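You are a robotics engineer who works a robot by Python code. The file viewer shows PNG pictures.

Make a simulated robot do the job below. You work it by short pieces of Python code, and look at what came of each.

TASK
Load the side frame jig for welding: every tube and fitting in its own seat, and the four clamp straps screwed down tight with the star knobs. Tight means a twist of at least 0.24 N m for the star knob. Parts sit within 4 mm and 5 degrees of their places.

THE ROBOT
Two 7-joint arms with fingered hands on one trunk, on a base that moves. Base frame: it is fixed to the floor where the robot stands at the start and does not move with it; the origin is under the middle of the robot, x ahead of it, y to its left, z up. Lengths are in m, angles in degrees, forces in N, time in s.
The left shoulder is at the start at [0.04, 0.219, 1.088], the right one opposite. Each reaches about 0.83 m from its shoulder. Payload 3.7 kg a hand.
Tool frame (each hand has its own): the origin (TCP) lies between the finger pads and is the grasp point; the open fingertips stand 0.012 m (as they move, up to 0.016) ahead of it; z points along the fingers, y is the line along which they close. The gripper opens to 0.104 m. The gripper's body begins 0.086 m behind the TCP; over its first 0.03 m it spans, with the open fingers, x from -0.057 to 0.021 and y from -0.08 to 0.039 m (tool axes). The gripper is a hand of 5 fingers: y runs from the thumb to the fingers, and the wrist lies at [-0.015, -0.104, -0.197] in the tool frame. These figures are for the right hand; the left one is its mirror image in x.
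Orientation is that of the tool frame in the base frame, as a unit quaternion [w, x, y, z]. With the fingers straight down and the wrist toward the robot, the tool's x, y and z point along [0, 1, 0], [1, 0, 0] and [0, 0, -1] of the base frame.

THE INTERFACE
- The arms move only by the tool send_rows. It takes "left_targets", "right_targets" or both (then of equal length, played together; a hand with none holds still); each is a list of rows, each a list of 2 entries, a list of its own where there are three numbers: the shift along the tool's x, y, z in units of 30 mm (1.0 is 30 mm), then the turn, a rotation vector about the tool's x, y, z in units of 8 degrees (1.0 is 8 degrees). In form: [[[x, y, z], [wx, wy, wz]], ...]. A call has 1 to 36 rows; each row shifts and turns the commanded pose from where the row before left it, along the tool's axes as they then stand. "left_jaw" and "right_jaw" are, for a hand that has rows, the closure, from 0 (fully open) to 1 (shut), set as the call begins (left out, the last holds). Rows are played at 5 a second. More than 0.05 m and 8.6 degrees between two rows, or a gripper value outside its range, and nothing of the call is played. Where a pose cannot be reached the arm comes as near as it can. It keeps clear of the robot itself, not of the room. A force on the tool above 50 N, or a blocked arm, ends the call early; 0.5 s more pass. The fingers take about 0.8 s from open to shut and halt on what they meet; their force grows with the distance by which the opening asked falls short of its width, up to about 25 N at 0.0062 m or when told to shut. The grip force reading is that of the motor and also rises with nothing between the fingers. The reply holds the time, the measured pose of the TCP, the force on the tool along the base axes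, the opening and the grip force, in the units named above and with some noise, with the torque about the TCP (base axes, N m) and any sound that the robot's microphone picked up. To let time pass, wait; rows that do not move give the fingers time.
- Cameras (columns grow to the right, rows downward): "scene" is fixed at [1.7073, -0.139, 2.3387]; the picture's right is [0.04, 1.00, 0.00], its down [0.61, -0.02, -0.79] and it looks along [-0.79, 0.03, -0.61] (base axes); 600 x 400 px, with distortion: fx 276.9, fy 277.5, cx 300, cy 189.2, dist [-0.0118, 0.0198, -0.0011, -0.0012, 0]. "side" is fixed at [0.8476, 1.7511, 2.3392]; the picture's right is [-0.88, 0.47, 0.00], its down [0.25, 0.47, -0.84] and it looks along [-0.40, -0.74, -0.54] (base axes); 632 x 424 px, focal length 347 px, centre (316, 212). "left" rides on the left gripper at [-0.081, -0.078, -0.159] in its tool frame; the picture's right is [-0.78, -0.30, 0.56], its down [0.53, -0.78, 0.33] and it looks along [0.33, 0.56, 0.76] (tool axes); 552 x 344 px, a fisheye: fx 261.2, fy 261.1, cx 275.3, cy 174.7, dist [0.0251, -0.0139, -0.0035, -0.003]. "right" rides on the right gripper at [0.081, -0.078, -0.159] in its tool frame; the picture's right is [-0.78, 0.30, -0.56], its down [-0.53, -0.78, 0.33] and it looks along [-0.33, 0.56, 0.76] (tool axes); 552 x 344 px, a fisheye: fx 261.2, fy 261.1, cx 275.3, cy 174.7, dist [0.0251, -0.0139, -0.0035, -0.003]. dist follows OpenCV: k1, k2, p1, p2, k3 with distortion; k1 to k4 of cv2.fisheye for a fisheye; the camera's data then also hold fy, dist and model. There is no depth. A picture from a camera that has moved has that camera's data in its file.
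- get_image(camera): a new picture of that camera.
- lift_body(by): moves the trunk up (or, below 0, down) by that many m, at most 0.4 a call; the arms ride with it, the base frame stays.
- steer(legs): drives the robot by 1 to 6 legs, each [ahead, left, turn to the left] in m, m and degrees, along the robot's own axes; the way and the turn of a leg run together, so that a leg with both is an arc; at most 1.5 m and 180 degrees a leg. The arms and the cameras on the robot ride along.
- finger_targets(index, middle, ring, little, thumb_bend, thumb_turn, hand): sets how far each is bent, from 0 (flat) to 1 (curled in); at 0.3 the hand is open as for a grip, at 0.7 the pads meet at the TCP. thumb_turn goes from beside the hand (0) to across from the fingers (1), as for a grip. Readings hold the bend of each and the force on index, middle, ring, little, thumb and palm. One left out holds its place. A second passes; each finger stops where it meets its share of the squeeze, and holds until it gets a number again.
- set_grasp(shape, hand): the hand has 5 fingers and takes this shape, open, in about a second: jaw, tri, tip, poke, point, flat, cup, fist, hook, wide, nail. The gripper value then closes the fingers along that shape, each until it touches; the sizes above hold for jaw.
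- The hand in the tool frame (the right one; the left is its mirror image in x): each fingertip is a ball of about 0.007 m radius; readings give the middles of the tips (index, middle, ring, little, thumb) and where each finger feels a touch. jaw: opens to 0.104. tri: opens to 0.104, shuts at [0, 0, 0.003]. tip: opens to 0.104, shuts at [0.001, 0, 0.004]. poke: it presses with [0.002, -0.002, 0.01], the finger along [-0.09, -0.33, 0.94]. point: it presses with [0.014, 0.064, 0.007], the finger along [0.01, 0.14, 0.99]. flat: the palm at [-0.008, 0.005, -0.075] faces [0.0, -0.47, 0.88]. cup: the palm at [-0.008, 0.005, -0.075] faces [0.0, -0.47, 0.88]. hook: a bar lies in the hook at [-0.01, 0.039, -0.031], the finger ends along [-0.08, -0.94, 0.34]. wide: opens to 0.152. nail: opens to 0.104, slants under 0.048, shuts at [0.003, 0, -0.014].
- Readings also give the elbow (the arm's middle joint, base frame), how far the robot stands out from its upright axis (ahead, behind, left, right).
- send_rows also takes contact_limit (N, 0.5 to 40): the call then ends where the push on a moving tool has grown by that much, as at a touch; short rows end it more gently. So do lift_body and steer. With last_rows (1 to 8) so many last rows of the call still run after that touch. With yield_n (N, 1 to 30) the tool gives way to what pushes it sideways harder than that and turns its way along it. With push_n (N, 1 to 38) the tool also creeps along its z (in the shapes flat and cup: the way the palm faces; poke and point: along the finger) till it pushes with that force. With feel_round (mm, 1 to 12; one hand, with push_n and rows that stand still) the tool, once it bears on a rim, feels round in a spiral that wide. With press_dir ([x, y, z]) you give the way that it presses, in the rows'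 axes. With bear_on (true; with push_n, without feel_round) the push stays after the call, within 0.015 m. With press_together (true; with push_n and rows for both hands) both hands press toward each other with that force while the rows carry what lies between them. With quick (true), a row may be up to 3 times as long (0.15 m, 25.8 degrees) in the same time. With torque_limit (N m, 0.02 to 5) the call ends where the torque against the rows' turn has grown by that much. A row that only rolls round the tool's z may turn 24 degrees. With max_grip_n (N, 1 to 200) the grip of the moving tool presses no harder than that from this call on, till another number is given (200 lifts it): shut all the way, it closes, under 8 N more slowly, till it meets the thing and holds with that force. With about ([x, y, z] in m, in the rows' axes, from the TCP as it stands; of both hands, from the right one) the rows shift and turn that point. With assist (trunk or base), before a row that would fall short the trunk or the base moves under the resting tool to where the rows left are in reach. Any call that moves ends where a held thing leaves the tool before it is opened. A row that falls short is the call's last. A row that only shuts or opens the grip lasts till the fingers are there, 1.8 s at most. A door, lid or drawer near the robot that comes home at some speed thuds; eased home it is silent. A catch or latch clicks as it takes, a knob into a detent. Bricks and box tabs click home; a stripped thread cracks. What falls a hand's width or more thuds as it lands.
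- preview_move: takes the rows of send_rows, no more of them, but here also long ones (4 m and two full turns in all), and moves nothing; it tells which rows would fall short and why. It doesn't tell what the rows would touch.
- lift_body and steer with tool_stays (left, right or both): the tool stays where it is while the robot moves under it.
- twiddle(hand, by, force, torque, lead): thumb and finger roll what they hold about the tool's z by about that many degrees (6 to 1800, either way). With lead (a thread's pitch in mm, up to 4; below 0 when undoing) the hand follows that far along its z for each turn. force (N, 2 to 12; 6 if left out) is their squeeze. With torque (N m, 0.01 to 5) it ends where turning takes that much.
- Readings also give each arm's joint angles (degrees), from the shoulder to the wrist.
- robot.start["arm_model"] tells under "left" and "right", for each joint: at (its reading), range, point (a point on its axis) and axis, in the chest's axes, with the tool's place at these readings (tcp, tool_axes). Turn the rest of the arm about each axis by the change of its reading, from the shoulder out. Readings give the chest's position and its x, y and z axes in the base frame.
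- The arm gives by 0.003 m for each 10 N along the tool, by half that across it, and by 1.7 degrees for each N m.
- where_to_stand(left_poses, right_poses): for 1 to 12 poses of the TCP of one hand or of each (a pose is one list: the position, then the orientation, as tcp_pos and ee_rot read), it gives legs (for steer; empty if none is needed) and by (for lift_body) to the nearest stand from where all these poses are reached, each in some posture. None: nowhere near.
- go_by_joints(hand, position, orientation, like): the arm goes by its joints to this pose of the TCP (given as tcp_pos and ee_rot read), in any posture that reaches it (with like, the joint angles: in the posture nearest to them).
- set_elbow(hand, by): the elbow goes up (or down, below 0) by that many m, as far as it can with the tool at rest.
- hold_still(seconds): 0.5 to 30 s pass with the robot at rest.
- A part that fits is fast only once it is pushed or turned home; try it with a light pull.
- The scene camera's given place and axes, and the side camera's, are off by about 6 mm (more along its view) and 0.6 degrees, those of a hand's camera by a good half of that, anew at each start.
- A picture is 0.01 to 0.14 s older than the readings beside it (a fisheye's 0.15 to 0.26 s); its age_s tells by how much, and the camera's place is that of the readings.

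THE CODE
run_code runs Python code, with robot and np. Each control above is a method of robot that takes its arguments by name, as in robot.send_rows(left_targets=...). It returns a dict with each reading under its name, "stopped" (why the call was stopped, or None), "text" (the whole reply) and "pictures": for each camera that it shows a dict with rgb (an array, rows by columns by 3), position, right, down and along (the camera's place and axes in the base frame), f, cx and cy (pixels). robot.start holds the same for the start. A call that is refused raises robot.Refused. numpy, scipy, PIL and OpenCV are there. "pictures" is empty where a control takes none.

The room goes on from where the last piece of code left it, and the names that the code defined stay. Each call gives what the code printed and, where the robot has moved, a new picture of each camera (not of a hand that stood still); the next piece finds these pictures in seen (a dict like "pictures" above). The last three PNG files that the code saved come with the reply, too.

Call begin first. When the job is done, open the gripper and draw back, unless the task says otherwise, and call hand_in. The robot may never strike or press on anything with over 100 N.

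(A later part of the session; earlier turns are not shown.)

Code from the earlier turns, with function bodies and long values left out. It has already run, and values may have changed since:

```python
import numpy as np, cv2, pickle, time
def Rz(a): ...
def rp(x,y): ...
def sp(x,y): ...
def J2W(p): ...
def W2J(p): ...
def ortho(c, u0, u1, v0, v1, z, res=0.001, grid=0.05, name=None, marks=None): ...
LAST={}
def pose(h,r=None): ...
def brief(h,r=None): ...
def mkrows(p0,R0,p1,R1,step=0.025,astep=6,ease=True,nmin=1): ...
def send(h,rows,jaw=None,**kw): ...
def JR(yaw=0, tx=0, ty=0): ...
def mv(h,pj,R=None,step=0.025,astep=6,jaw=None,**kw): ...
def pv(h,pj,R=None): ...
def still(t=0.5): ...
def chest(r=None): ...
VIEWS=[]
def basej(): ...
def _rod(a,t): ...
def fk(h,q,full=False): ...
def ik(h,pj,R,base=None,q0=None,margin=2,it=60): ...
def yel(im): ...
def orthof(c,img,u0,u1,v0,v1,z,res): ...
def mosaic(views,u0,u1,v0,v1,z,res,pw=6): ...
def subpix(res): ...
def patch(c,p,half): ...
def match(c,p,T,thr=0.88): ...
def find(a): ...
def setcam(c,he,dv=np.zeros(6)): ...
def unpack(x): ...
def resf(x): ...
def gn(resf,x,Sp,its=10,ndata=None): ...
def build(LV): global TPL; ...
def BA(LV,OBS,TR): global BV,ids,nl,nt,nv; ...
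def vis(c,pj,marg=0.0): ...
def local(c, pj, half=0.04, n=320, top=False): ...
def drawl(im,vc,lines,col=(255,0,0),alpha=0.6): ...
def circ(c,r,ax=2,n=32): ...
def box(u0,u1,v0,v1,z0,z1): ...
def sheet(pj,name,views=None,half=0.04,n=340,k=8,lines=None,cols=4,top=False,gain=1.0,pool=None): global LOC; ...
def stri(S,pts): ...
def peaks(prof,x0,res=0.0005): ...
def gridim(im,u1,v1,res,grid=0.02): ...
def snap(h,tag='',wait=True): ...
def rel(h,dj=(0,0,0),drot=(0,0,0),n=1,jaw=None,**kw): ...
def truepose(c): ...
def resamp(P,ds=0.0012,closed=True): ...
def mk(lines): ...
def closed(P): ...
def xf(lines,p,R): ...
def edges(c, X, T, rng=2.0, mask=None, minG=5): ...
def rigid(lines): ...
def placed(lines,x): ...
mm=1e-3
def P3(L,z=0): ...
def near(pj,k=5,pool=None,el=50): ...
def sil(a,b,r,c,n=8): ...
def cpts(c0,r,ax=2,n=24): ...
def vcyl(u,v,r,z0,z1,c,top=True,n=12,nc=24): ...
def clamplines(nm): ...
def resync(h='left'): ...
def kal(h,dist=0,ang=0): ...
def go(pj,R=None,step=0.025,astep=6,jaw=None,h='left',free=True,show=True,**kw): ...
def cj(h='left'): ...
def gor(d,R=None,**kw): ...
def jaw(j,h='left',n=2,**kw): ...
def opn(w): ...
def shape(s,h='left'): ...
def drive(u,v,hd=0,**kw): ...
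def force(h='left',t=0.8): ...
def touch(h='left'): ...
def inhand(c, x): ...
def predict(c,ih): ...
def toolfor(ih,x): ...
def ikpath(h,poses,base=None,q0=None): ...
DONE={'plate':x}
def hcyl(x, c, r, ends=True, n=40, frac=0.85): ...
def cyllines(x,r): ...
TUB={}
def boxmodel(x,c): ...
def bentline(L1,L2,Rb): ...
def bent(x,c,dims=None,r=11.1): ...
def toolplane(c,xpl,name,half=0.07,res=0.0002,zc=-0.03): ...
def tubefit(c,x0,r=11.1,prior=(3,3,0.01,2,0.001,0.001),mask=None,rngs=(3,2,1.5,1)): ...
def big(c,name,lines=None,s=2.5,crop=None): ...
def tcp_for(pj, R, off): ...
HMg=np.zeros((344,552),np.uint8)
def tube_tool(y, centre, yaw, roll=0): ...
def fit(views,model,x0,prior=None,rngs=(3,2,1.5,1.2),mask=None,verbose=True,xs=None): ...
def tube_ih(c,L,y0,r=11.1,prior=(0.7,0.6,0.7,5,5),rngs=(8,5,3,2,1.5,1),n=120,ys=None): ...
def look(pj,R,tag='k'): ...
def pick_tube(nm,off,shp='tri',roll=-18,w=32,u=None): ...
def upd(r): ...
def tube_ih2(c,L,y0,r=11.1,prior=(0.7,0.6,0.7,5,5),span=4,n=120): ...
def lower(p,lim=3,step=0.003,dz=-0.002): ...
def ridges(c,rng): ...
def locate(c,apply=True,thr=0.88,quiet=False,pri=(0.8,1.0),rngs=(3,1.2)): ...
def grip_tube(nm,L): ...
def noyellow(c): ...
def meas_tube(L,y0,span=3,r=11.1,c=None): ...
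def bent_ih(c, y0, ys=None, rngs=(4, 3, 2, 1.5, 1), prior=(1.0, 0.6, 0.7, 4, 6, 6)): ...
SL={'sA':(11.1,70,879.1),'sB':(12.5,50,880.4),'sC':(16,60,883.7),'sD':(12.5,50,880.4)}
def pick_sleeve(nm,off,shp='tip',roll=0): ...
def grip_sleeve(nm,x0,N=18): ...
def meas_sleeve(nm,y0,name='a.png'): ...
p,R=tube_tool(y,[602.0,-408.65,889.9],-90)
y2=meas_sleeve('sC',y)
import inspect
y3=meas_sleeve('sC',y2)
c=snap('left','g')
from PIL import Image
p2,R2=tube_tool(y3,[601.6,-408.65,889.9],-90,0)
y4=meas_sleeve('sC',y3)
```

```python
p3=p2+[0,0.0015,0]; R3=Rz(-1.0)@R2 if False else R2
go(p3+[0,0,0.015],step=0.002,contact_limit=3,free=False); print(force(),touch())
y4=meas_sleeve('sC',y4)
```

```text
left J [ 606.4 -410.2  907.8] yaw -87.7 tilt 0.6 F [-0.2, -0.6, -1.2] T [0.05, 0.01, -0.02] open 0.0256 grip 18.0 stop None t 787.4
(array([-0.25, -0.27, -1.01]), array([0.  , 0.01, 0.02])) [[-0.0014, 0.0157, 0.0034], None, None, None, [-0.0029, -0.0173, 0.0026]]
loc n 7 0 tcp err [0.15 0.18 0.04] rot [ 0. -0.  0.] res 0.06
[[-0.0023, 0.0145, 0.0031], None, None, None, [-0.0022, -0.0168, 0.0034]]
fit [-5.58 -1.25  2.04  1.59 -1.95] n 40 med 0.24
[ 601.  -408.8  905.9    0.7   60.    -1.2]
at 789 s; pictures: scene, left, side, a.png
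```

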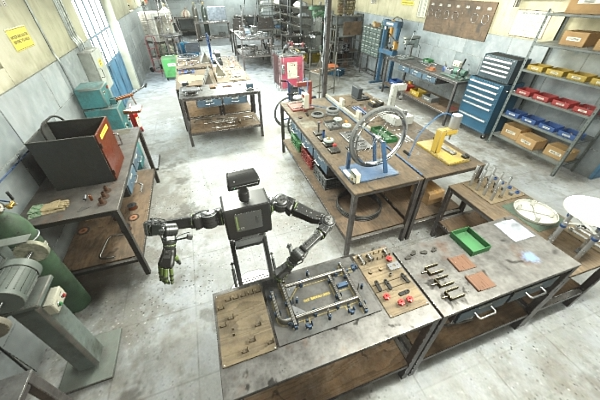

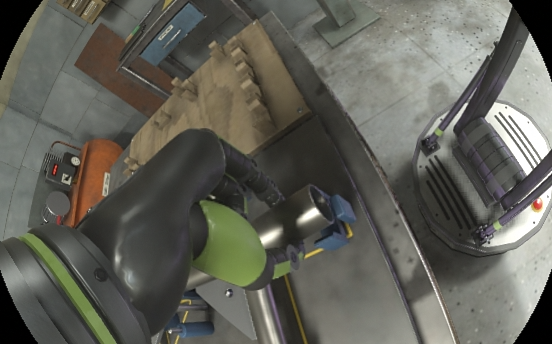

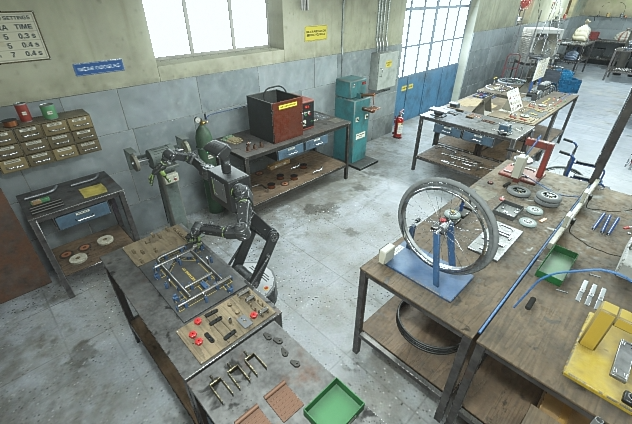

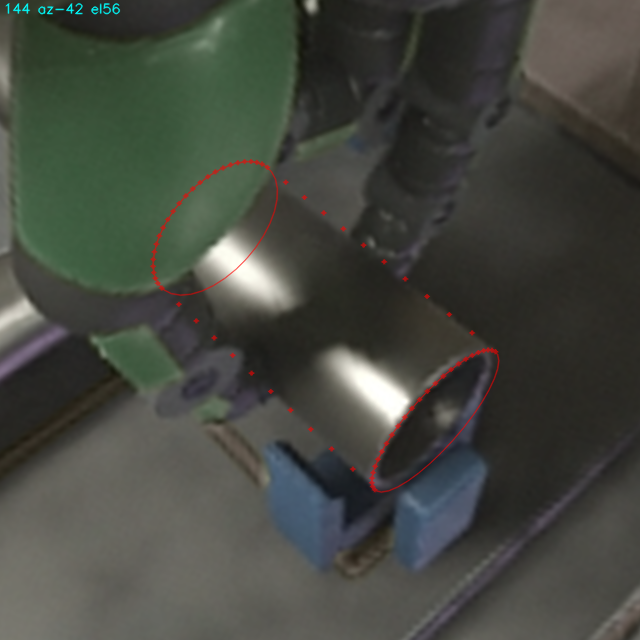

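```python
lower(p3,lim=3,step=0.002)
y4=meas_sleeve('sC',y4)
```

```text
STOPPED: stopped in row 11 (left hand): the force on the tool changed by as much as was asked; the commanded pose now lies on the row's line, as far along as the tool got
left J [ 606.  -409.1  892.2] yaw -87.8 tilt 0.6 F [-0.6, 1.0, 1.1] T [0.01, 0.01, 0.0] open 0.0256 grip 17.8 stop stopped in row 11 (left hand): the force on the tool changed by as much as was asked; the commanded pose now lies on the row's line, as far along as the tool got t 791.6
(array([0.17, 1.1 , 0.79]), array([ 0.02,  0.01, -0.02])) [[-0.0011, 0.0146, 0.0043], None, None, None, [-0.0028, -0.0173, 0.0031]]
loc n 4 0 tcp err [ 0.13  0.45 -0.05] rot [0.01 0.   0.  ] res 0.25
[[-0.0019, 0.0152, 0.0039], None, None, None, [-0.0019, -0.0171, 0.0028]]
fit [-5.1  -1.58  2.31  1.18 -2.2 ] n 33 med 0.28
[ 601.  -407.2  890.     1.    60.    -1.6]
at 793 s; pictures: scene, left, side, a.png
```

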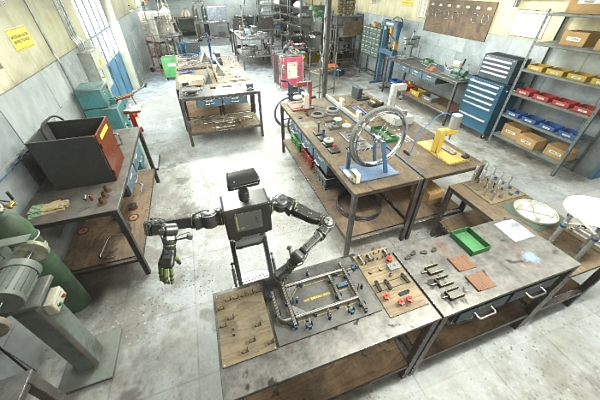

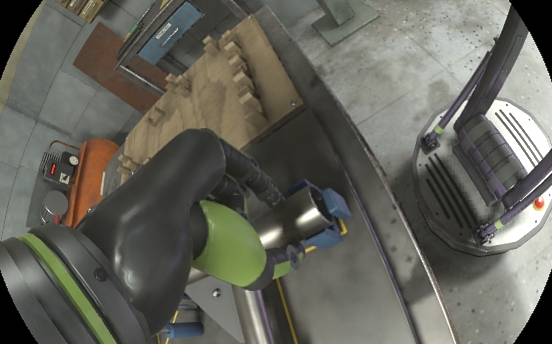

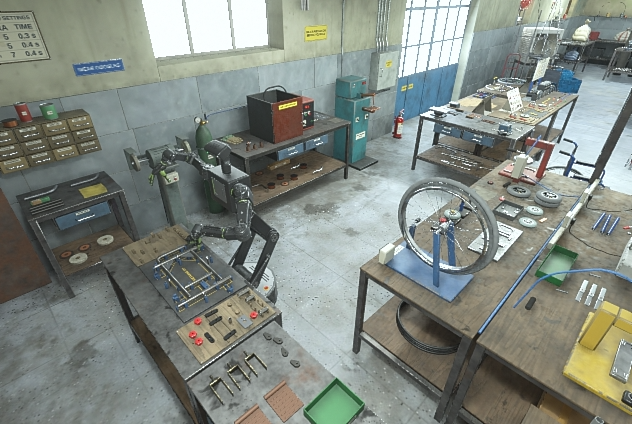

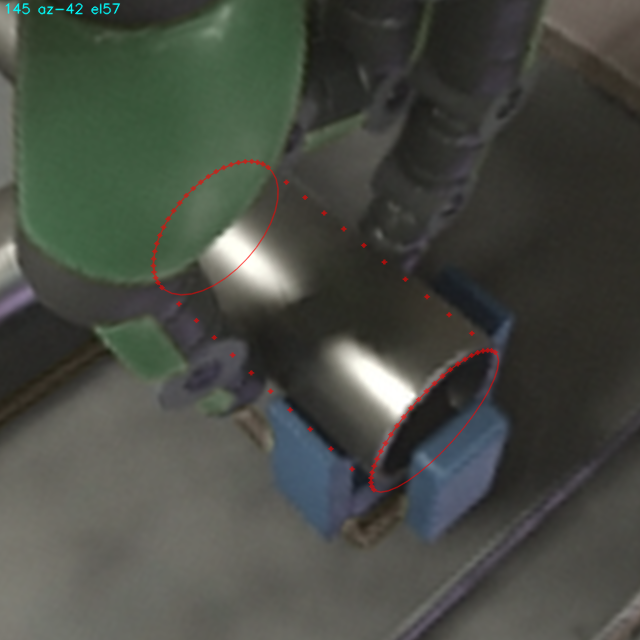

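```python
jaw(opn(41)); print(force(),touch())
gor([0,0,0.03],step=0.005,contact_limit=4); gor([0,0,0.04])
c=snap('left','v'); locate(c); noyellow(c)
x=tubefit(c,[601.5,-408.65,889.9,0,60,0],r=16,mask=HMg,rngs=(2,1.5,1)); print(x)
sheet(np.array(x[:3])*mm,'a.png',views=[c],half=0.06,n=640,lines=cyllines(x,16)+[[q] for q in hcyl(x,c,16,n=12)[0]])
```

```text
open 0.0404 grip 0.0 ff [0.0, 0.0, 0.1, 0.0, 0.0, 0.0] F [0.0, -0.2, 0.1] tips [[0.8, 27.1, 4.4], [7.5, -4.2, -46.8], [24.6, -5.2, -56.7], [37.3, -7.5, -62.6], [0.1, -28.7, 2.8]]
(array([0.1 , 0.24, 0.03]), array([ 0.  , -0.02, -0.01])) None
left J [ 606.2 -408.9  921.9] yaw -87.8 tilt 0.6 F [-0.3, -0.9, -0.5] T [0.0, 0.02, -0.04] open 0.0404 grip 0.1 stop None t 797.1
left J [ 607.  -408.9  961.2] yaw -87.8 tilt 0.6 F [-0.1, -0.7, 0.0] T [0.02, -0.01, -0.01] open 0.0404 grip 0.1 stop None t 797.9
loc n 16 0 tcp err [ 0.   -0.37  0.32] rot [-0.01 -0.01 -0.01] res 0.05
fit [ 602.08 -408.38  889.9     1.4    60.     -0.  ] n 161 med 0.13
[ 602.0767 -408.3763  889.9       1.3993   60.       -0.    ]
at 798 s; pictures: scene, left, side, a.png
```

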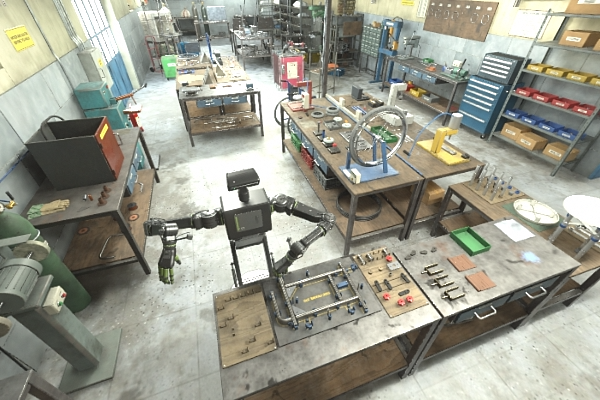

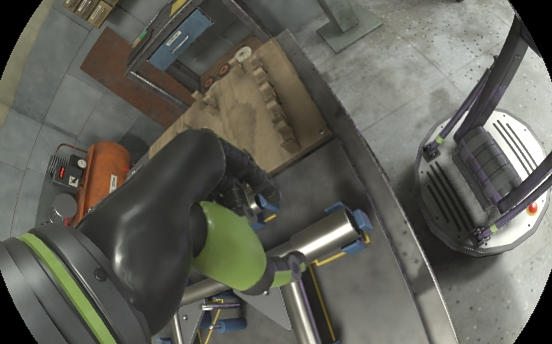

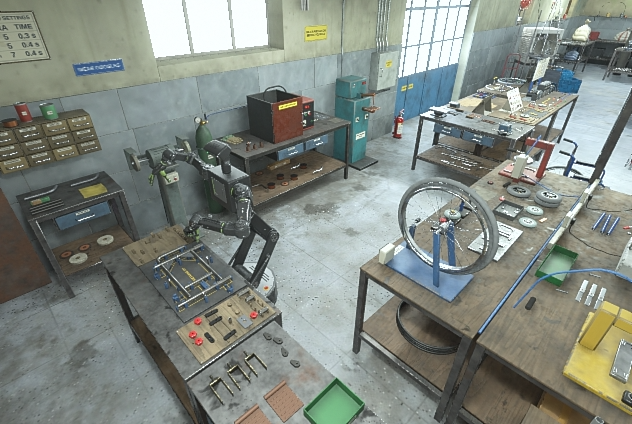

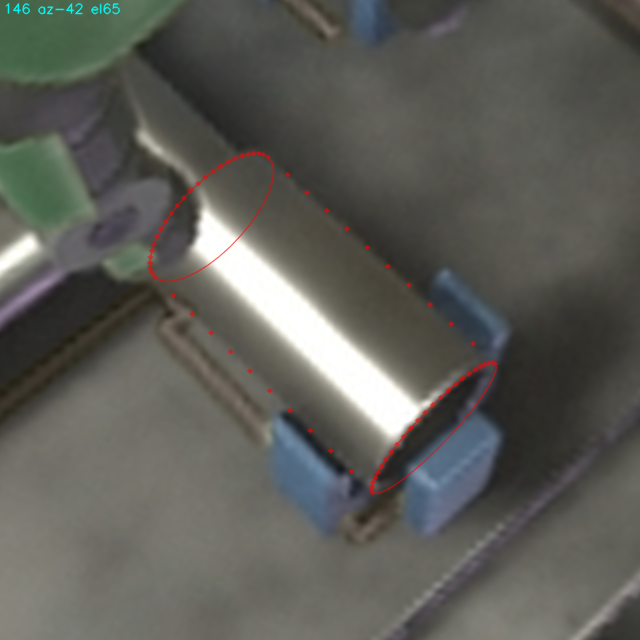

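```python
DONE['sC']=x
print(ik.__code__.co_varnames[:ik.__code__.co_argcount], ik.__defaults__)
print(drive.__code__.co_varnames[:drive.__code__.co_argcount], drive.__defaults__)
print(LAST['left_joint angles'], LAST.keys())
go([0.62,-0.38,0.99],JR(-90))
for bv in [-0.15,-0.1,-0.05,0,0.05]:
    print(bv, ik('left',np.array([0.608,0.138,0.881]),JR(-90),base=[0.228,bv,1.21,0]), ik('left',np.array([0.6535,0.028,0.892]),JR(0),base=[0.228,bv,1.21,0]))
```

```text
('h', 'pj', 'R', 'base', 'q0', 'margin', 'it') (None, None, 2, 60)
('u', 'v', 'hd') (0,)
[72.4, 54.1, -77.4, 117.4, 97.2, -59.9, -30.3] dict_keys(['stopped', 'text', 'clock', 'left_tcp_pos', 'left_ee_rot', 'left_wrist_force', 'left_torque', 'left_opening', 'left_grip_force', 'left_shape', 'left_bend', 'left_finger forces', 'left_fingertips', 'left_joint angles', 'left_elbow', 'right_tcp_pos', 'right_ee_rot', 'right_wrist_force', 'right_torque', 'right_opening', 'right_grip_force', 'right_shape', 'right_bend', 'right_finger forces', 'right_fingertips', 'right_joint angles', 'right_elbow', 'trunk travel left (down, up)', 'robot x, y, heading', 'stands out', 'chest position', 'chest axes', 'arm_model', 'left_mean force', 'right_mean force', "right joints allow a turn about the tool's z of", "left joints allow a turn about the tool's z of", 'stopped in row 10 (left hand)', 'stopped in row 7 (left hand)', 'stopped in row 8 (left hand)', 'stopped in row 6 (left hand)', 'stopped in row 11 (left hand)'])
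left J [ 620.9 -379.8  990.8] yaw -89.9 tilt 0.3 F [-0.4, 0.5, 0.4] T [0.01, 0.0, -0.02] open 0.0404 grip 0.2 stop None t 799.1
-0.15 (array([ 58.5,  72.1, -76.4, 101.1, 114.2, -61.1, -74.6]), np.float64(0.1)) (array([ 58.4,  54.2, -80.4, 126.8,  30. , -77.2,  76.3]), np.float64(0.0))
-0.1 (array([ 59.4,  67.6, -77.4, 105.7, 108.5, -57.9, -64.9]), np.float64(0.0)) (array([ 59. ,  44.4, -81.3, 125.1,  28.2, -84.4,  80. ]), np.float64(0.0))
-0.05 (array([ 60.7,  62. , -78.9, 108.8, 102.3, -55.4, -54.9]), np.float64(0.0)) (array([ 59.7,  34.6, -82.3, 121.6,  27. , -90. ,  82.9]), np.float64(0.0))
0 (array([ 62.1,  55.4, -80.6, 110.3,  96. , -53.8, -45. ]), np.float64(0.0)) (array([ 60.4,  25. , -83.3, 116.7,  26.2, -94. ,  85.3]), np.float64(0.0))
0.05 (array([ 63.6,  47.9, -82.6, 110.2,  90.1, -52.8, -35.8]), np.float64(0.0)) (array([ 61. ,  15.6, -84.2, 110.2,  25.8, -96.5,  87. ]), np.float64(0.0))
at 799 s; pictures: scene, left, side
```

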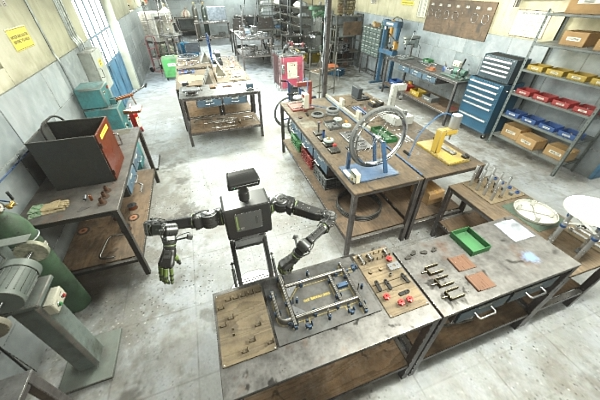

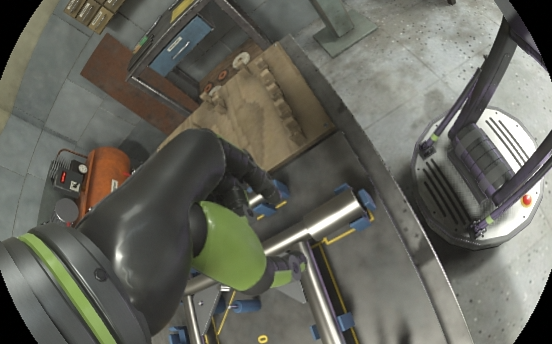

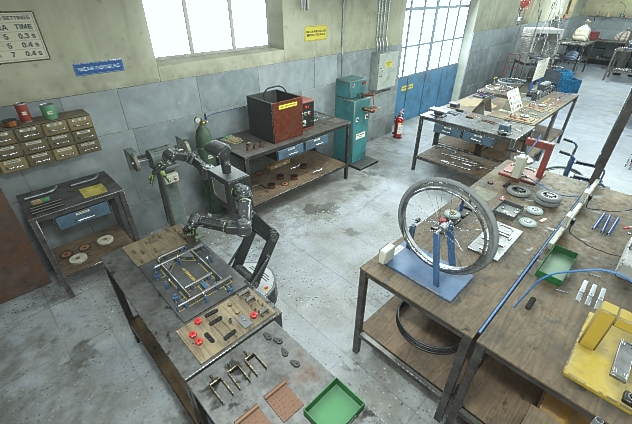

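```python
drive(0.225,-0.10,0)
x0=pick_sleeve('sA',-6,'tri',0); print(x0)
```

```text
base [ 0.2225 -0.0898  0.1703] None
left J [607.  139.2 972.2] yaw -89.8 tilt 0.1 F [0.0, 0.3, 0.2] T [0.04, 0.02, 0.01] open 0.0323 grip 0.2 stop None t 805.6
left J [607.4 137.8 912.8] yaw -89.9 tilt 0.1 F [1.2, 0.0, -0.3] T [0.0, 0.0, -0.01] open 0.0327 grip 0.1 stop None t 806.9
left J [606.6 137.9 882. ] yaw -89.8 tilt 0.0 F [1.5, 0.0, 0.1] T [0.01, 0.02, -0.01] open 0.0327 grip 0.1 stop None t 809.0
(array([ 0.13, -0.08,  0.33]), array([ 0.03,  0.01, -0.01])) None [60.5, 66.8, -77.1, 106.9, 107.6, -58.3, -62.1]
fit [614.24 140.46 879.1    1.45  70.    -0.  ] n 44 med 0.27
[ 7.5675 -2.5399  3.1143]
[614.2401 140.4637 879.1      1.447   70.      -0.    ]
at 810 s; pictures: scene, right, left, side, a.png
```

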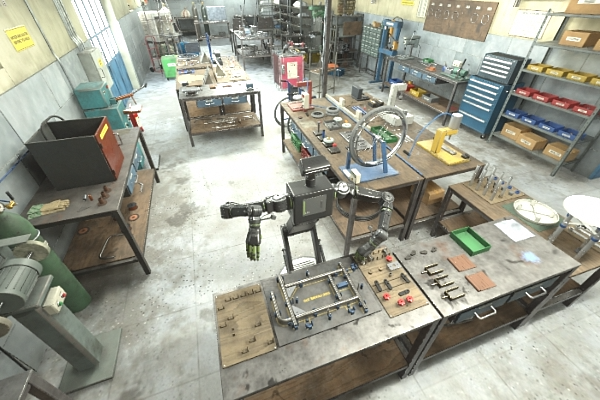

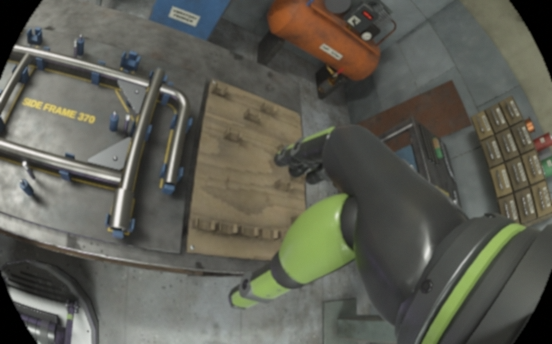

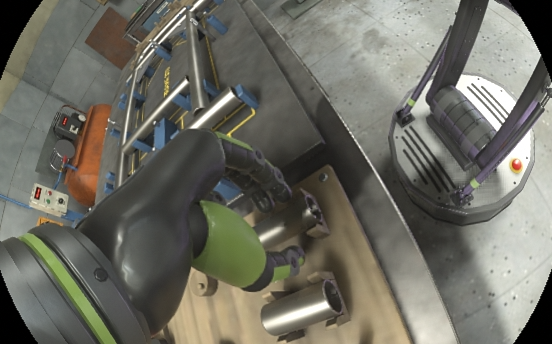

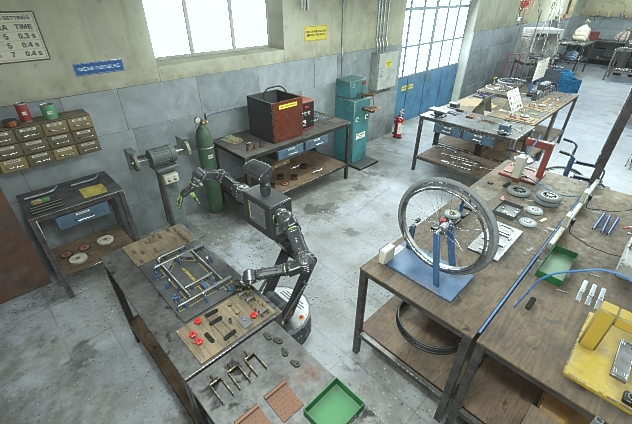

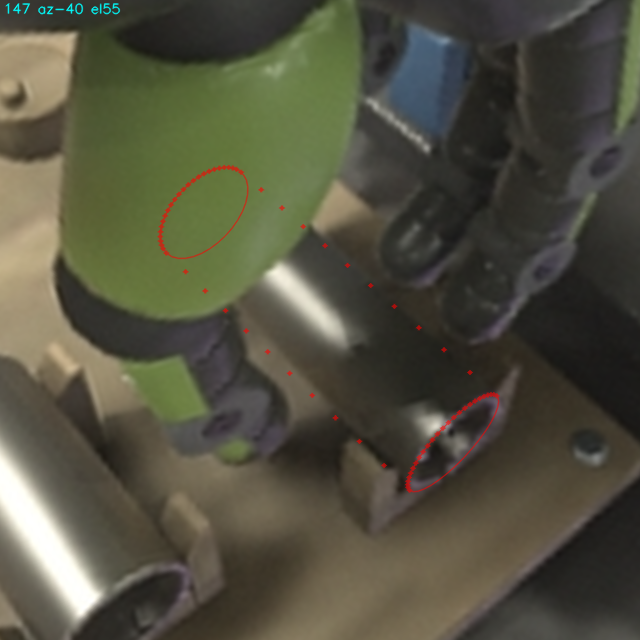

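```python
gor([0,0.0015,0],step=0.002,contact_limit=4)
y=grip_sleeve('sA',x0); print(y)
```

```text
left J [606.7 138.8 881.6] yaw -89.8 tilt 0.1 F [-0.2, 0.0, -0.4] T [0.02, 0.01, 0.01] open 0.0327 grip 0.1 stop None t 811.0
open 0.025 grip 0.0 ff [0.1, 0.0, 0.0, 0.0, 0.1, 0.1] F [0.2, -0.6, -0.3] tips [[-9.1, 20.7, 4.6], [9.2, 19.9, 4.3], [25.4, -7.0, -55.0], [36.3, -7.7, -62.4], [-0.1, -21.3, 2.6]]
open 0.0146 grip 18.0 ff [11.3, 8.4, 0.0, 0.1, 17.4, 0.1] F [1.1, -3.3, 0.3] tips [[-8.6, 14.9, 5.2], [8.6, 16.5, 3.8], [24.5, -7.5, -63.1], [35.4, -7.0, -67.7], [0.2, -16.3, 3.2]]
[[-0.0093, 0.0103, 0.005], [0.0093, 0.011, 0.0039], None, None, [0.0009, -0.0105, 0.0028]]
fit [614.71 140.39 879.1    2.32  70.    -0.  ] n 50 med 0.37
[ 7.3651 -2.67    3.6138]
left J [608.  139.2 902.7] yaw -89.8 tilt 0.1 F [0.1, 1.0, -1.0] T [0.01, -0.02, -0.02] open 0.0147 grip 18.0 stop None t 816.0
(array([ 0.17,  0.04, -0.52]), array([ 0.01,  0.02, -0.01])) [[-0.0097, 0.0109, 0.0038], [0.0087, 0.011, 0.0041], None, None, [0.0, -0.0113, 0.0026]]
left J [607.4 138.3 981.8] yaw -89.8 tilt 0.1 F [0.3, -0.9, -0.5] T [-0.01, -0.01, -0.02] open 0.0146 grip 18.1 stop None t 818.8
[ 7.3651 -2.67    3.6138]
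at 819 s; pictures: scene, left, side
```

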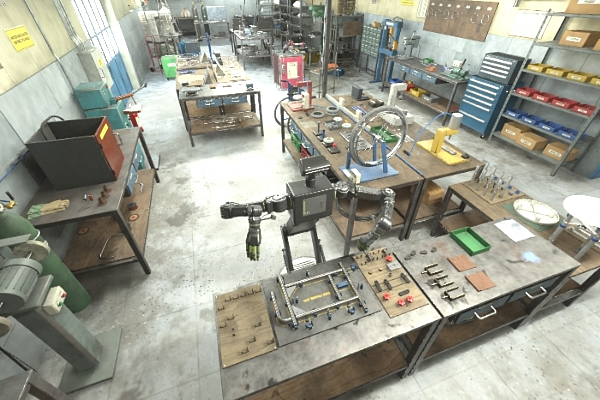

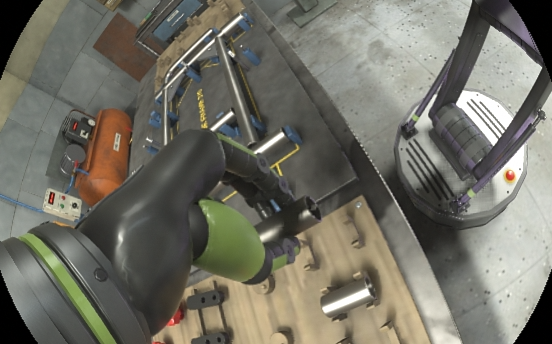

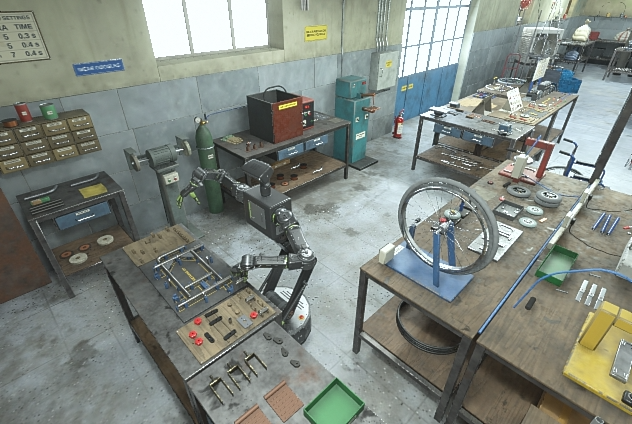

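```python
y1=np.array([7.0,0,3.0,0,0])
p,R=tube_tool(y1,[653.5,33.8,889.9],0,0); print(p)
go(p+[0,0,0.09],R); go(p+[0,0,0.03],R)
y2=meas_sleeve('sA',y1); print(y2)
Image.fromarray(VIEWS[-1]['rgb']).resize((1104,688)).save('b.png') if isinstance(VIEWS,list) else None
```

```text
[0.6535 0.0268 0.8929]
left J [653.7  26.  983.9] yaw -0.1 tilt 0.1 F [-0.1, -0.1, -0.2] T [0.03, 0.0, -0.04] open 0.0143 grip 18.4 stop None t 822.6
left J [653.4  26.2 924.6] yaw -0.2 tilt 0.2 F [0.7, -0.3, -0.6] T [0.01, 0.0, -0.01] open 0.0143 grip 18.0 stop None t 823.9
loc n 51 3 tcp err [-0.18 -0.45 -0.43] rot [-0.    0.02 -0.01] res 0.04
[[-0.0086, 0.0096, 0.0035], [0.0082, 0.01, 0.0039], None, None, [0.0007, -0.0126, 0.0027]]
fit [ 8.2  -0.96  2.74 -2.12 -1.63] n 30 med 0.23
[651.8  33.8 921.7  91.9  70.   -1.5]
[ 8.2011 -0.9638  2.7396 -2.1152 -1.6329]
at 824 s; pictures: scene, left, side, a.png, b.png
```

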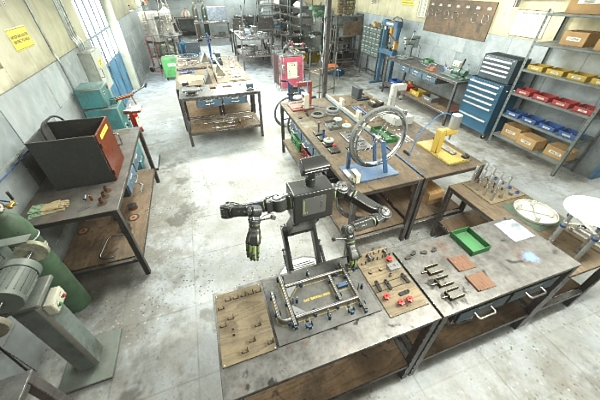

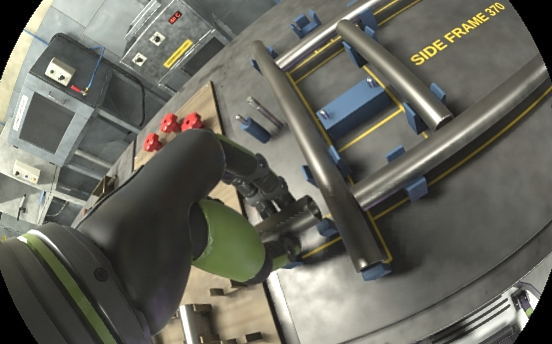

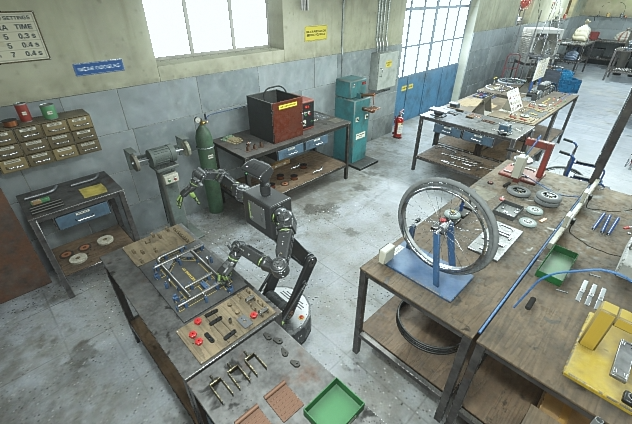

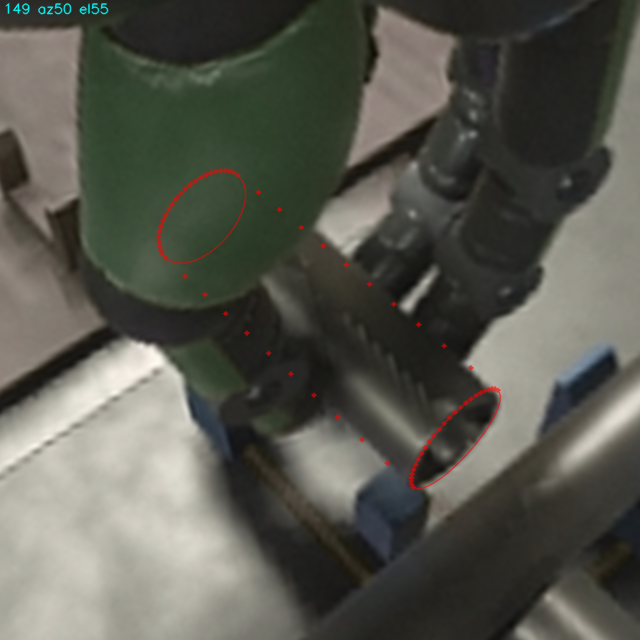

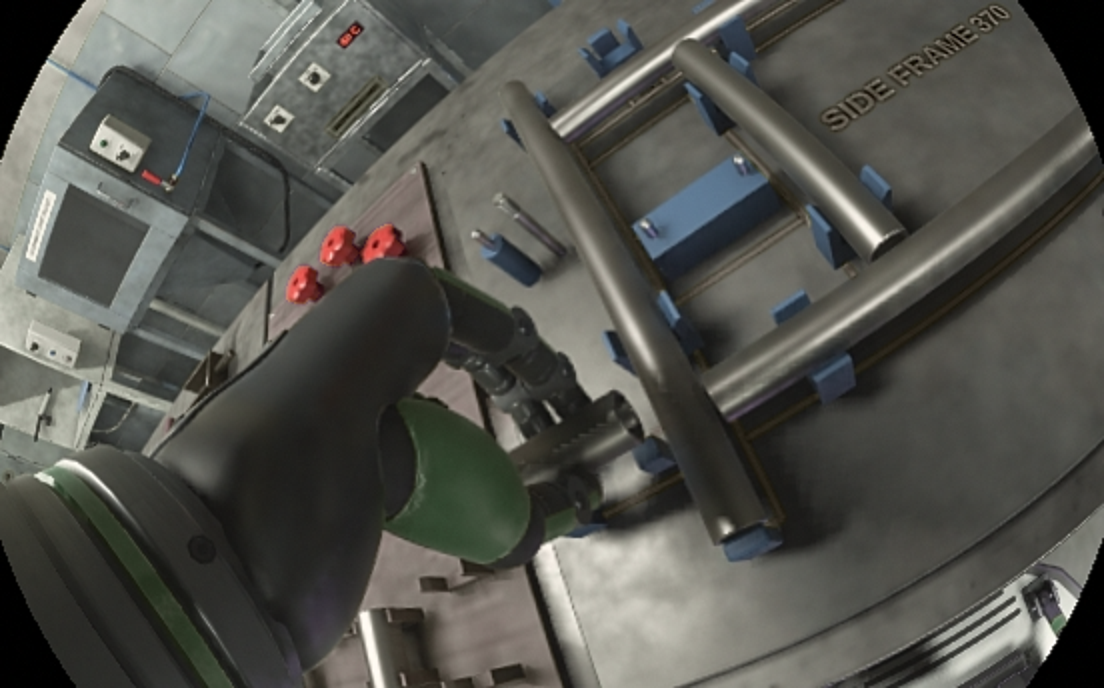

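```python
y2b=y2.copy(); y2b[4]*=0.5; y2b[3]*=0.8
p,R=tube_tool(y2b,[653.5,34.3,889.9],0,0); print(p)
go(p+[0,0,0.023],R,step=0.003,contact_limit=3,free=False)
y3=meas_sleeve('sA',y2); print(y3)
```

```text
[0.6545 0.026  0.8926]
left J [653.5  26.4 914.2] yaw -1.6 tilt 0.8 F [0.2, 0.2, -1.2] T [-0.01, 0.02, -0.03] open 0.0143 grip 18.1 stop None t 825.8
loc n 64 3 tcp err [0.41 0.48 0.26] rot [-0.01 -0.01  0.04] res 0.04
[[-0.0091, 0.0104, 0.0043], [0.0082, 0.0105, 0.0036], None, None, [0.0001, -0.0125, 0.003]]
fit [ 8.35 -1.03  2.81 -2.03 -1.44] n 27 med 0.37
[653.   35.2 911.6  90.5  70.   -0.9]
[ 8.3512 -1.0259  2.813  -2.0332 -1.443 ]
at 826 s; pictures: scene, left, side, a.png
```

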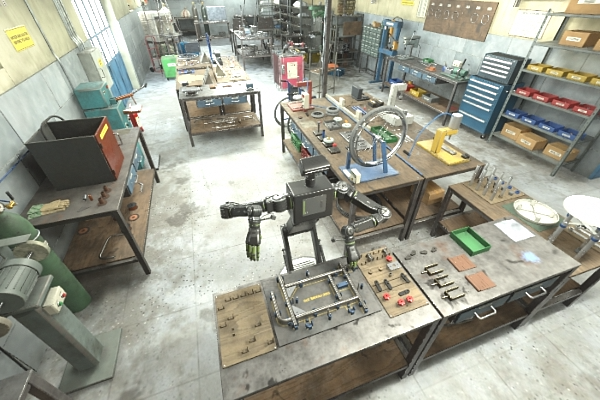

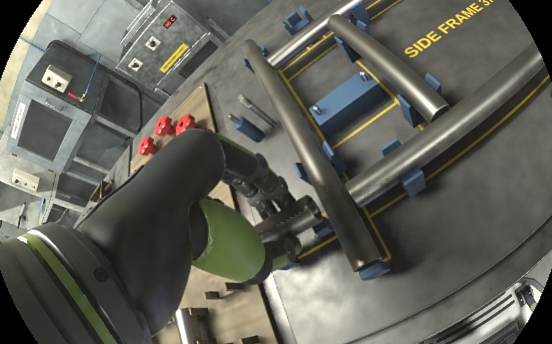

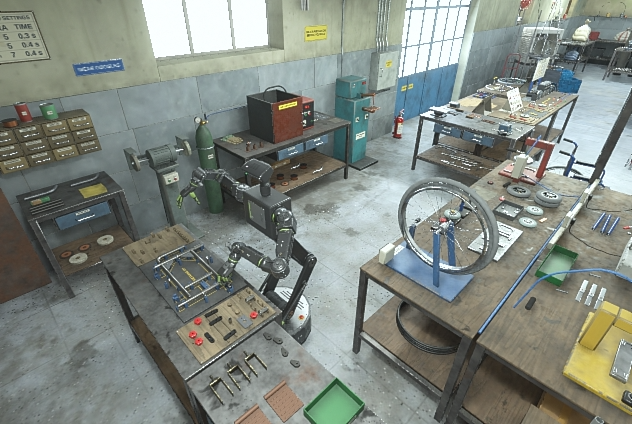

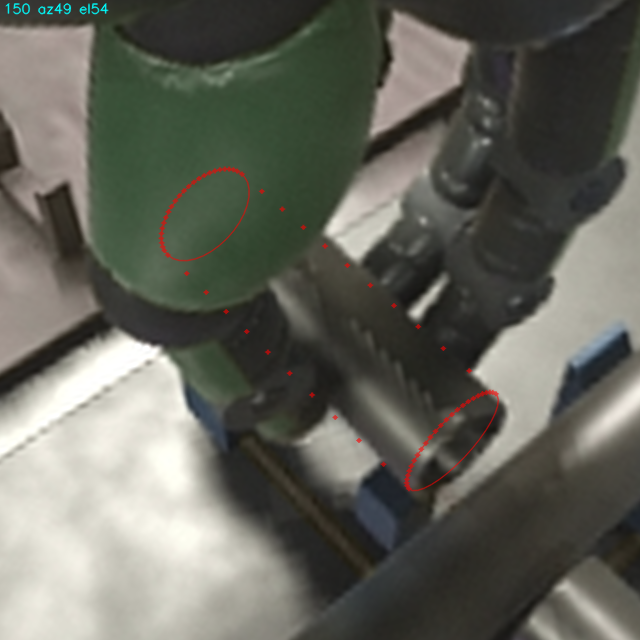

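```python
lower(p,lim=3,step=0.002)
y4=meas_sleeve('sA',y3-[1,0,0,0,0]); print(y4)
```

```text
STOPPED: stopped in row 15 (left hand): the force on the tool changed by as much as was asked; the commanded pose now lies on the row's line, as far along as the tool got
left J [655.   26.6 891.8] yaw -1.6 tilt 0.6 F [-0.4, 0.0, 1.1] T [-0.03, 0.0, -0.02] open 0.0143 grip 18.4 stop stopped in row 15 (left hand): the force on the tool changed by as much as was asked; the commanded pose now lies on the row's line, as far along as the tool got t 830.1
(array([-0.7 , -0.17,  0.37]), array([-0.01, -0.03,  0.03])) [[-0.0088, 0.0095, 0.0035], [0.0081, 0.0095, 0.0043], None, None, [-0.001, -0.012, 0.0029]]
loc n 44 2 tcp err [0.01 0.22 0.41] rot [0. 0. 0.] res 0.02
[[-0.0086, 0.0112, 0.0058], [0.0083, 0.0104, 0.0044], None, None, [-0.0005, -0.0119, 0.0035]]
fit [ 6.34 -0.72  3.01 -0.59 -0.36] n 32 med 0.18
[654.3  33.1 889.3  89.   70.    0.2]
[ 6.336  -0.721   3.0094 -0.5913 -0.3641]
at 831 s; pictures: scene, left, side, a.png
```

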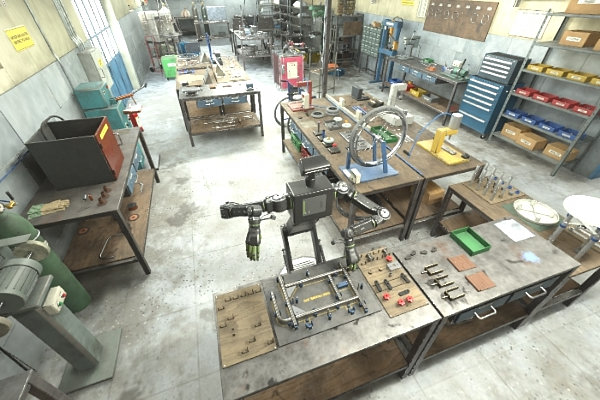

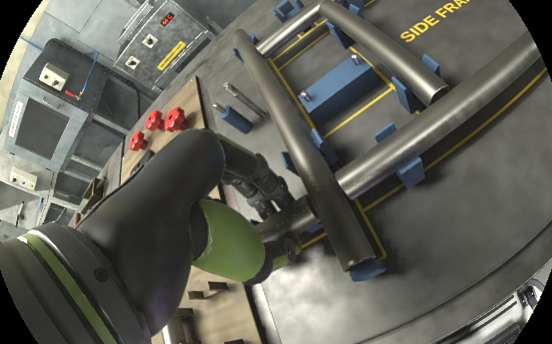

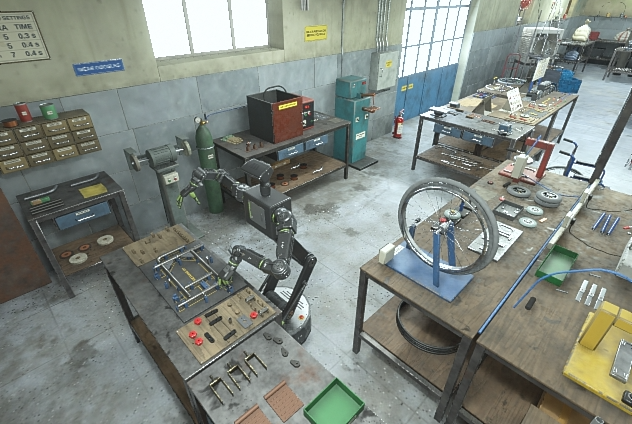

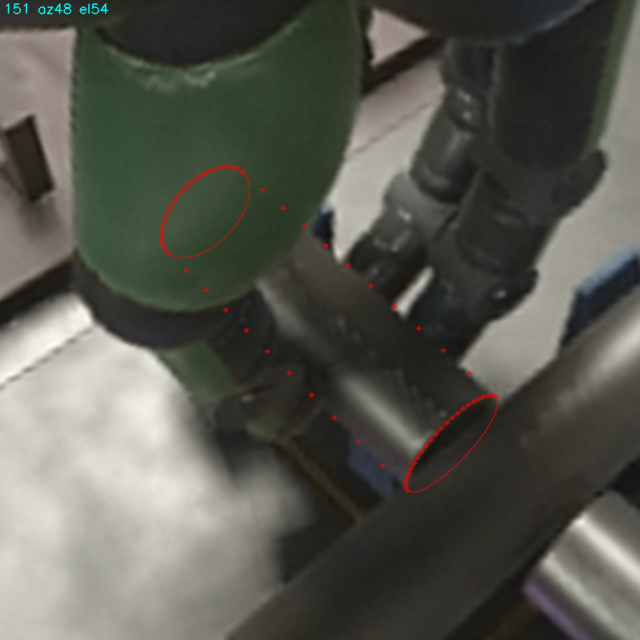

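```python
jaw(opn(32)); print(force(),touch())
gor([0,0,0.03],step=0.005,contact_limit=4); gor([0,0.03,0.05])
c=snap('left','v'); locate(c); noyellow(c)
x=tubefit(c,[653.5,33.8,889.9,90,70,0],r=11.1,mask=HMg,rngs=(2,1.5,1)); print(x); DONE['sA']=x
sheet(np.array(x[:3])*mm,'a.png',views=[c],half=0.06,n=640,lines=cyllines(x,11.1)+[[q] for q in hcyl(x,c,11.1,n=12)[0]])
for hd in [-20,-25,-30,-35]:
  for bv in [-0.1,-0.15,-0.2]:
    print(hd,bv, ik('left',np.array([0.887,-0.0887,0.892]),JR(-90,-12),base=[0.228,bv,1.21,hd]))
```

```text
open 0.0312 grip 0.0 ff [0.1, 0.0, 0.0, 0.1, 0.0, 0.0] F [-0.9, 0.7, 0.6] tips [[-9.4, 23.4, 3.2], [7.7, 22.6, 3.7], [25.5, -7.0, -55.3], [36.7, -7.9, -62.0], [0.2, -23.9, 3.4]]
(array([-0.03,  0.07,  0.24]), array([-0.01,  0.01,  0.02])) None
left J [653.9  26.1 921.8] yaw -1.6 tilt 0.6 F [-0.5, 0.0, 0.2] T [0.0, 0.02, 0.01] open 0.0312 grip 0.0 stop None t 835.8
left J [654.7  55.8 972.1] yaw -1.6 tilt 0.6 F [0.1, 0.0, 0.9] T [-0.01, 0.02, -0.01] open 0.0312 grip 0.0 stop None t 837.2
loc n 36 4 tcp err [-0.44 -0.51  0.22] rot [-0.03 -0.    0.01] res 0.03
fit [653.82  33.6  889.9   89.21  70.    -0.  ] n 191 med 0.11
[653.8187  33.6037 889.9     89.2078  70.      -0.    ]
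-20 -0.1 (array([ 69.3,  35.1, -74.8,  41.8, 125.7, -63.8, -80.8]), np.float64(0.0))
-20 -0.15 (array([ 68.5,  40.3, -74.6,  42.5, 128. , -66.8, -84.5]), np.float64(0.0))
-20 -0.2 (array([ 67.9,  44.2, -74.3,  40.5, 130.2, -70.9, -89.1]), np.float64(0.0))
-25 -0.1 (array([ 67.2,  45.2, -75.3,  51.1, 127.6, -60.2, -78.4]), np.float64(0.0))
-25 -0.15 (array([ 66.1,  50.2, -74.9,  51.2, 130.5, -63.3, -82.8]), np.float64(0.0))
-25 -0.2 (array([ 65.2,  54.2, -74.7,  49. , 133.2, -67.4, -87.8]), np.float64(0.0))
-30 -0.1 (array([ 64.9,  54.5, -75.7,  58.3, 130.2, -56.9, -77.6]), np.float64(0.0))
-30 -0.15 (array([ 63.5,  59.5, -75.5,  57.9, 133.8, -60.1, -82.7]), np.float64(0.0))
-30 -0.2 (array([ 62.5,  63.5, -75.7,  55.5, 137.5, -64.2, -88.3]), np.float64(0.0))
-35 -0.1 (array([ 62.4,  63.4, -76.3,  64.1, 133.8, -53.8, -78.1]), np.float64(0.1))
-35 -0.15 (array([ 60.9,  68.3, -76.7,  63.3, 138.5, -57.1, -84.1]), np.float64(0.0))
-35 -0.2 (array([ 60.3,  72.2, -78.4,  60.5, 143.5, -61.1, -90.5]), np.float64(0.0))
at 838 s; pictures: scene, left, side, a.png
```

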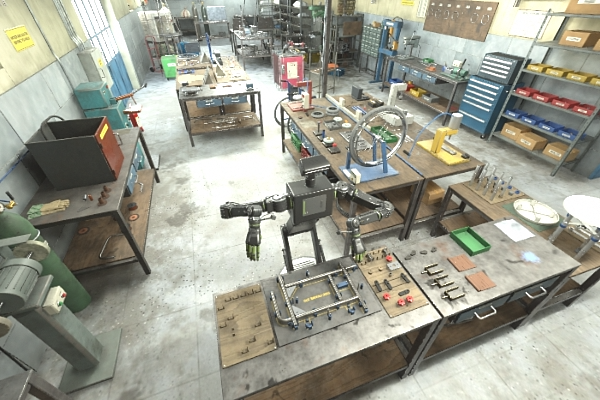

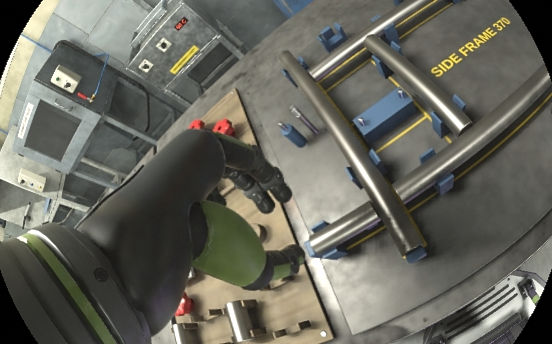

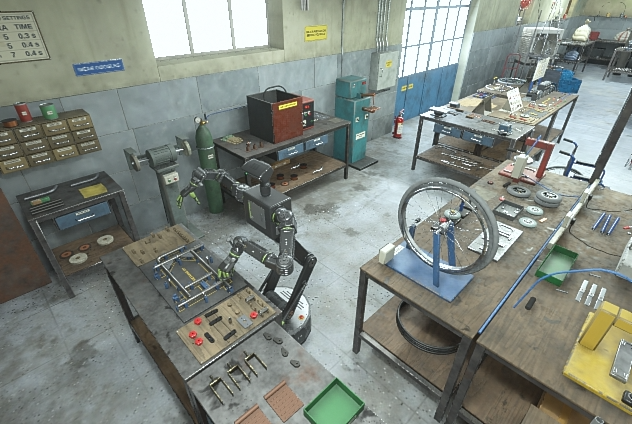

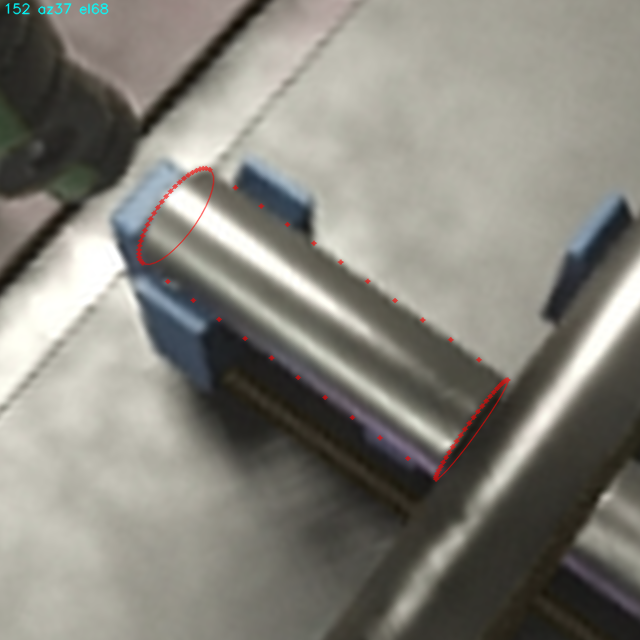

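```python
print(LAST['stands out'])
for roll in [0,-6,-12]:
  for hd in [-25,-30]:
    print(roll,hd, ik('left',np.array([0.887,-0.0887,0.892]),JR(-90,roll),base=[0.228,-0.1,1.21,hd]),ik('left',np.array([0.887,-0.0887,0.98]),JR(-90,roll),base=[0.228,-0.1,1.21,hd]))
go([0.62,0.12,0.985],JR(-90))
x0=pick_sleeve('sB',-4,'tip',0); print(x0)
```

```text
[0.493, 0.313, 0.511, 0.603]
0 -25 (array([ 71.4,  42.4, -77.8,  52.5, 113.4, -62.9, -66.3]), np.float64(0.0)) (array([ 78.3,  45.1, -73.8,  58.2, 109.6, -71. , -57.9]), np.float64(0.0))
0 -30 (array([ 69.6,  51.8, -77.9,  59.9, 114.6, -60.2, -64.1]), np.float64(0.0)) (array([ 76.6,  54.4, -73.4,  65. , 110.5, -69.2, -55.7]), np.float64(0.0))
-6 -25 (array([ 69.4,  44.1, -76.8,  52.2, 120.4, -61. , -72.1]), np.float64(0.0)) (array([ 76.3,  47.3, -72.9,  58.7, 115.6, -68. , -62.2]), np.float64(0.0))
-6 -30 (array([ 67.5,  53.4, -77.1,  59.4, 122.2, -58. , -70.5]), np.float64(0.0)) (array([ 74.5,  56.6, -72.7,  65.4, 117. , -65.9, -60.5]), np.float64(0.0))
-12 -25 (array([ 67.2,  45.2, -75.3,  51.1, 127.6, -60.2, -78.4]), np.float64(0.0)) (array([ 74.1,  49.1, -71.9,  58.7, 122.2, -65.6, -67.1]), np.float64(0.1))
-12 -30 (array([ 64.9,  54.5, -75.7,  58.3, 130.2, -56.9, -77.6]), np.float64(0.0)) (array([ 72.2,  58.4, -72. ,  65.2, 124.2, -63. , -66. ]), np.float64(0.1))
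left J [617.9 118.  985.6] yaw -90.0 tilt 0.3 F [0.4, -0.3, -0.5] T [0.0, -0.04, -0.01] open 0.0312 grip 0.1 stop None t 841.3
left J [610.4 200.6 974.8] yaw -89.9 tilt 0.3 F [0.3, 0.0, 0.5] T [-0.01, 0.0, 0.01] open 0.0355 grip 0.1 stop None t 843.9
left J [609.6 201.2 913. ] yaw -89.9 tilt 0.3 F [-0.3, -0.7, -0.2] T [0.02, 0.0, 0.0] open 0.0368 grip 0.1 stop None t 845.2
left J [610.4 201.3 883.9] yaw -89.9 tilt 0.3 F [0.3, -0.1, 0.4] T [0.01, -0.03, 0.01] open 0.0368 grip 0.0 stop None t 847.5
(array([-0.04, -0.17,  0.03]), array([ 0.03,  0.02, -0.01])) None [60.8, 71.9, -78.0, 100.2, 114.8, -61.8, -75.0]
fit [614.59 200.66 880.4    1.9   50.    -0.  ] n 31 med 0.37
[4.2623 0.8082 3.699 ]
[614.5857 200.66   880.4      1.9002  50.      -0.    ]
at 849 s; pictures: scene, left, side, a.png
```

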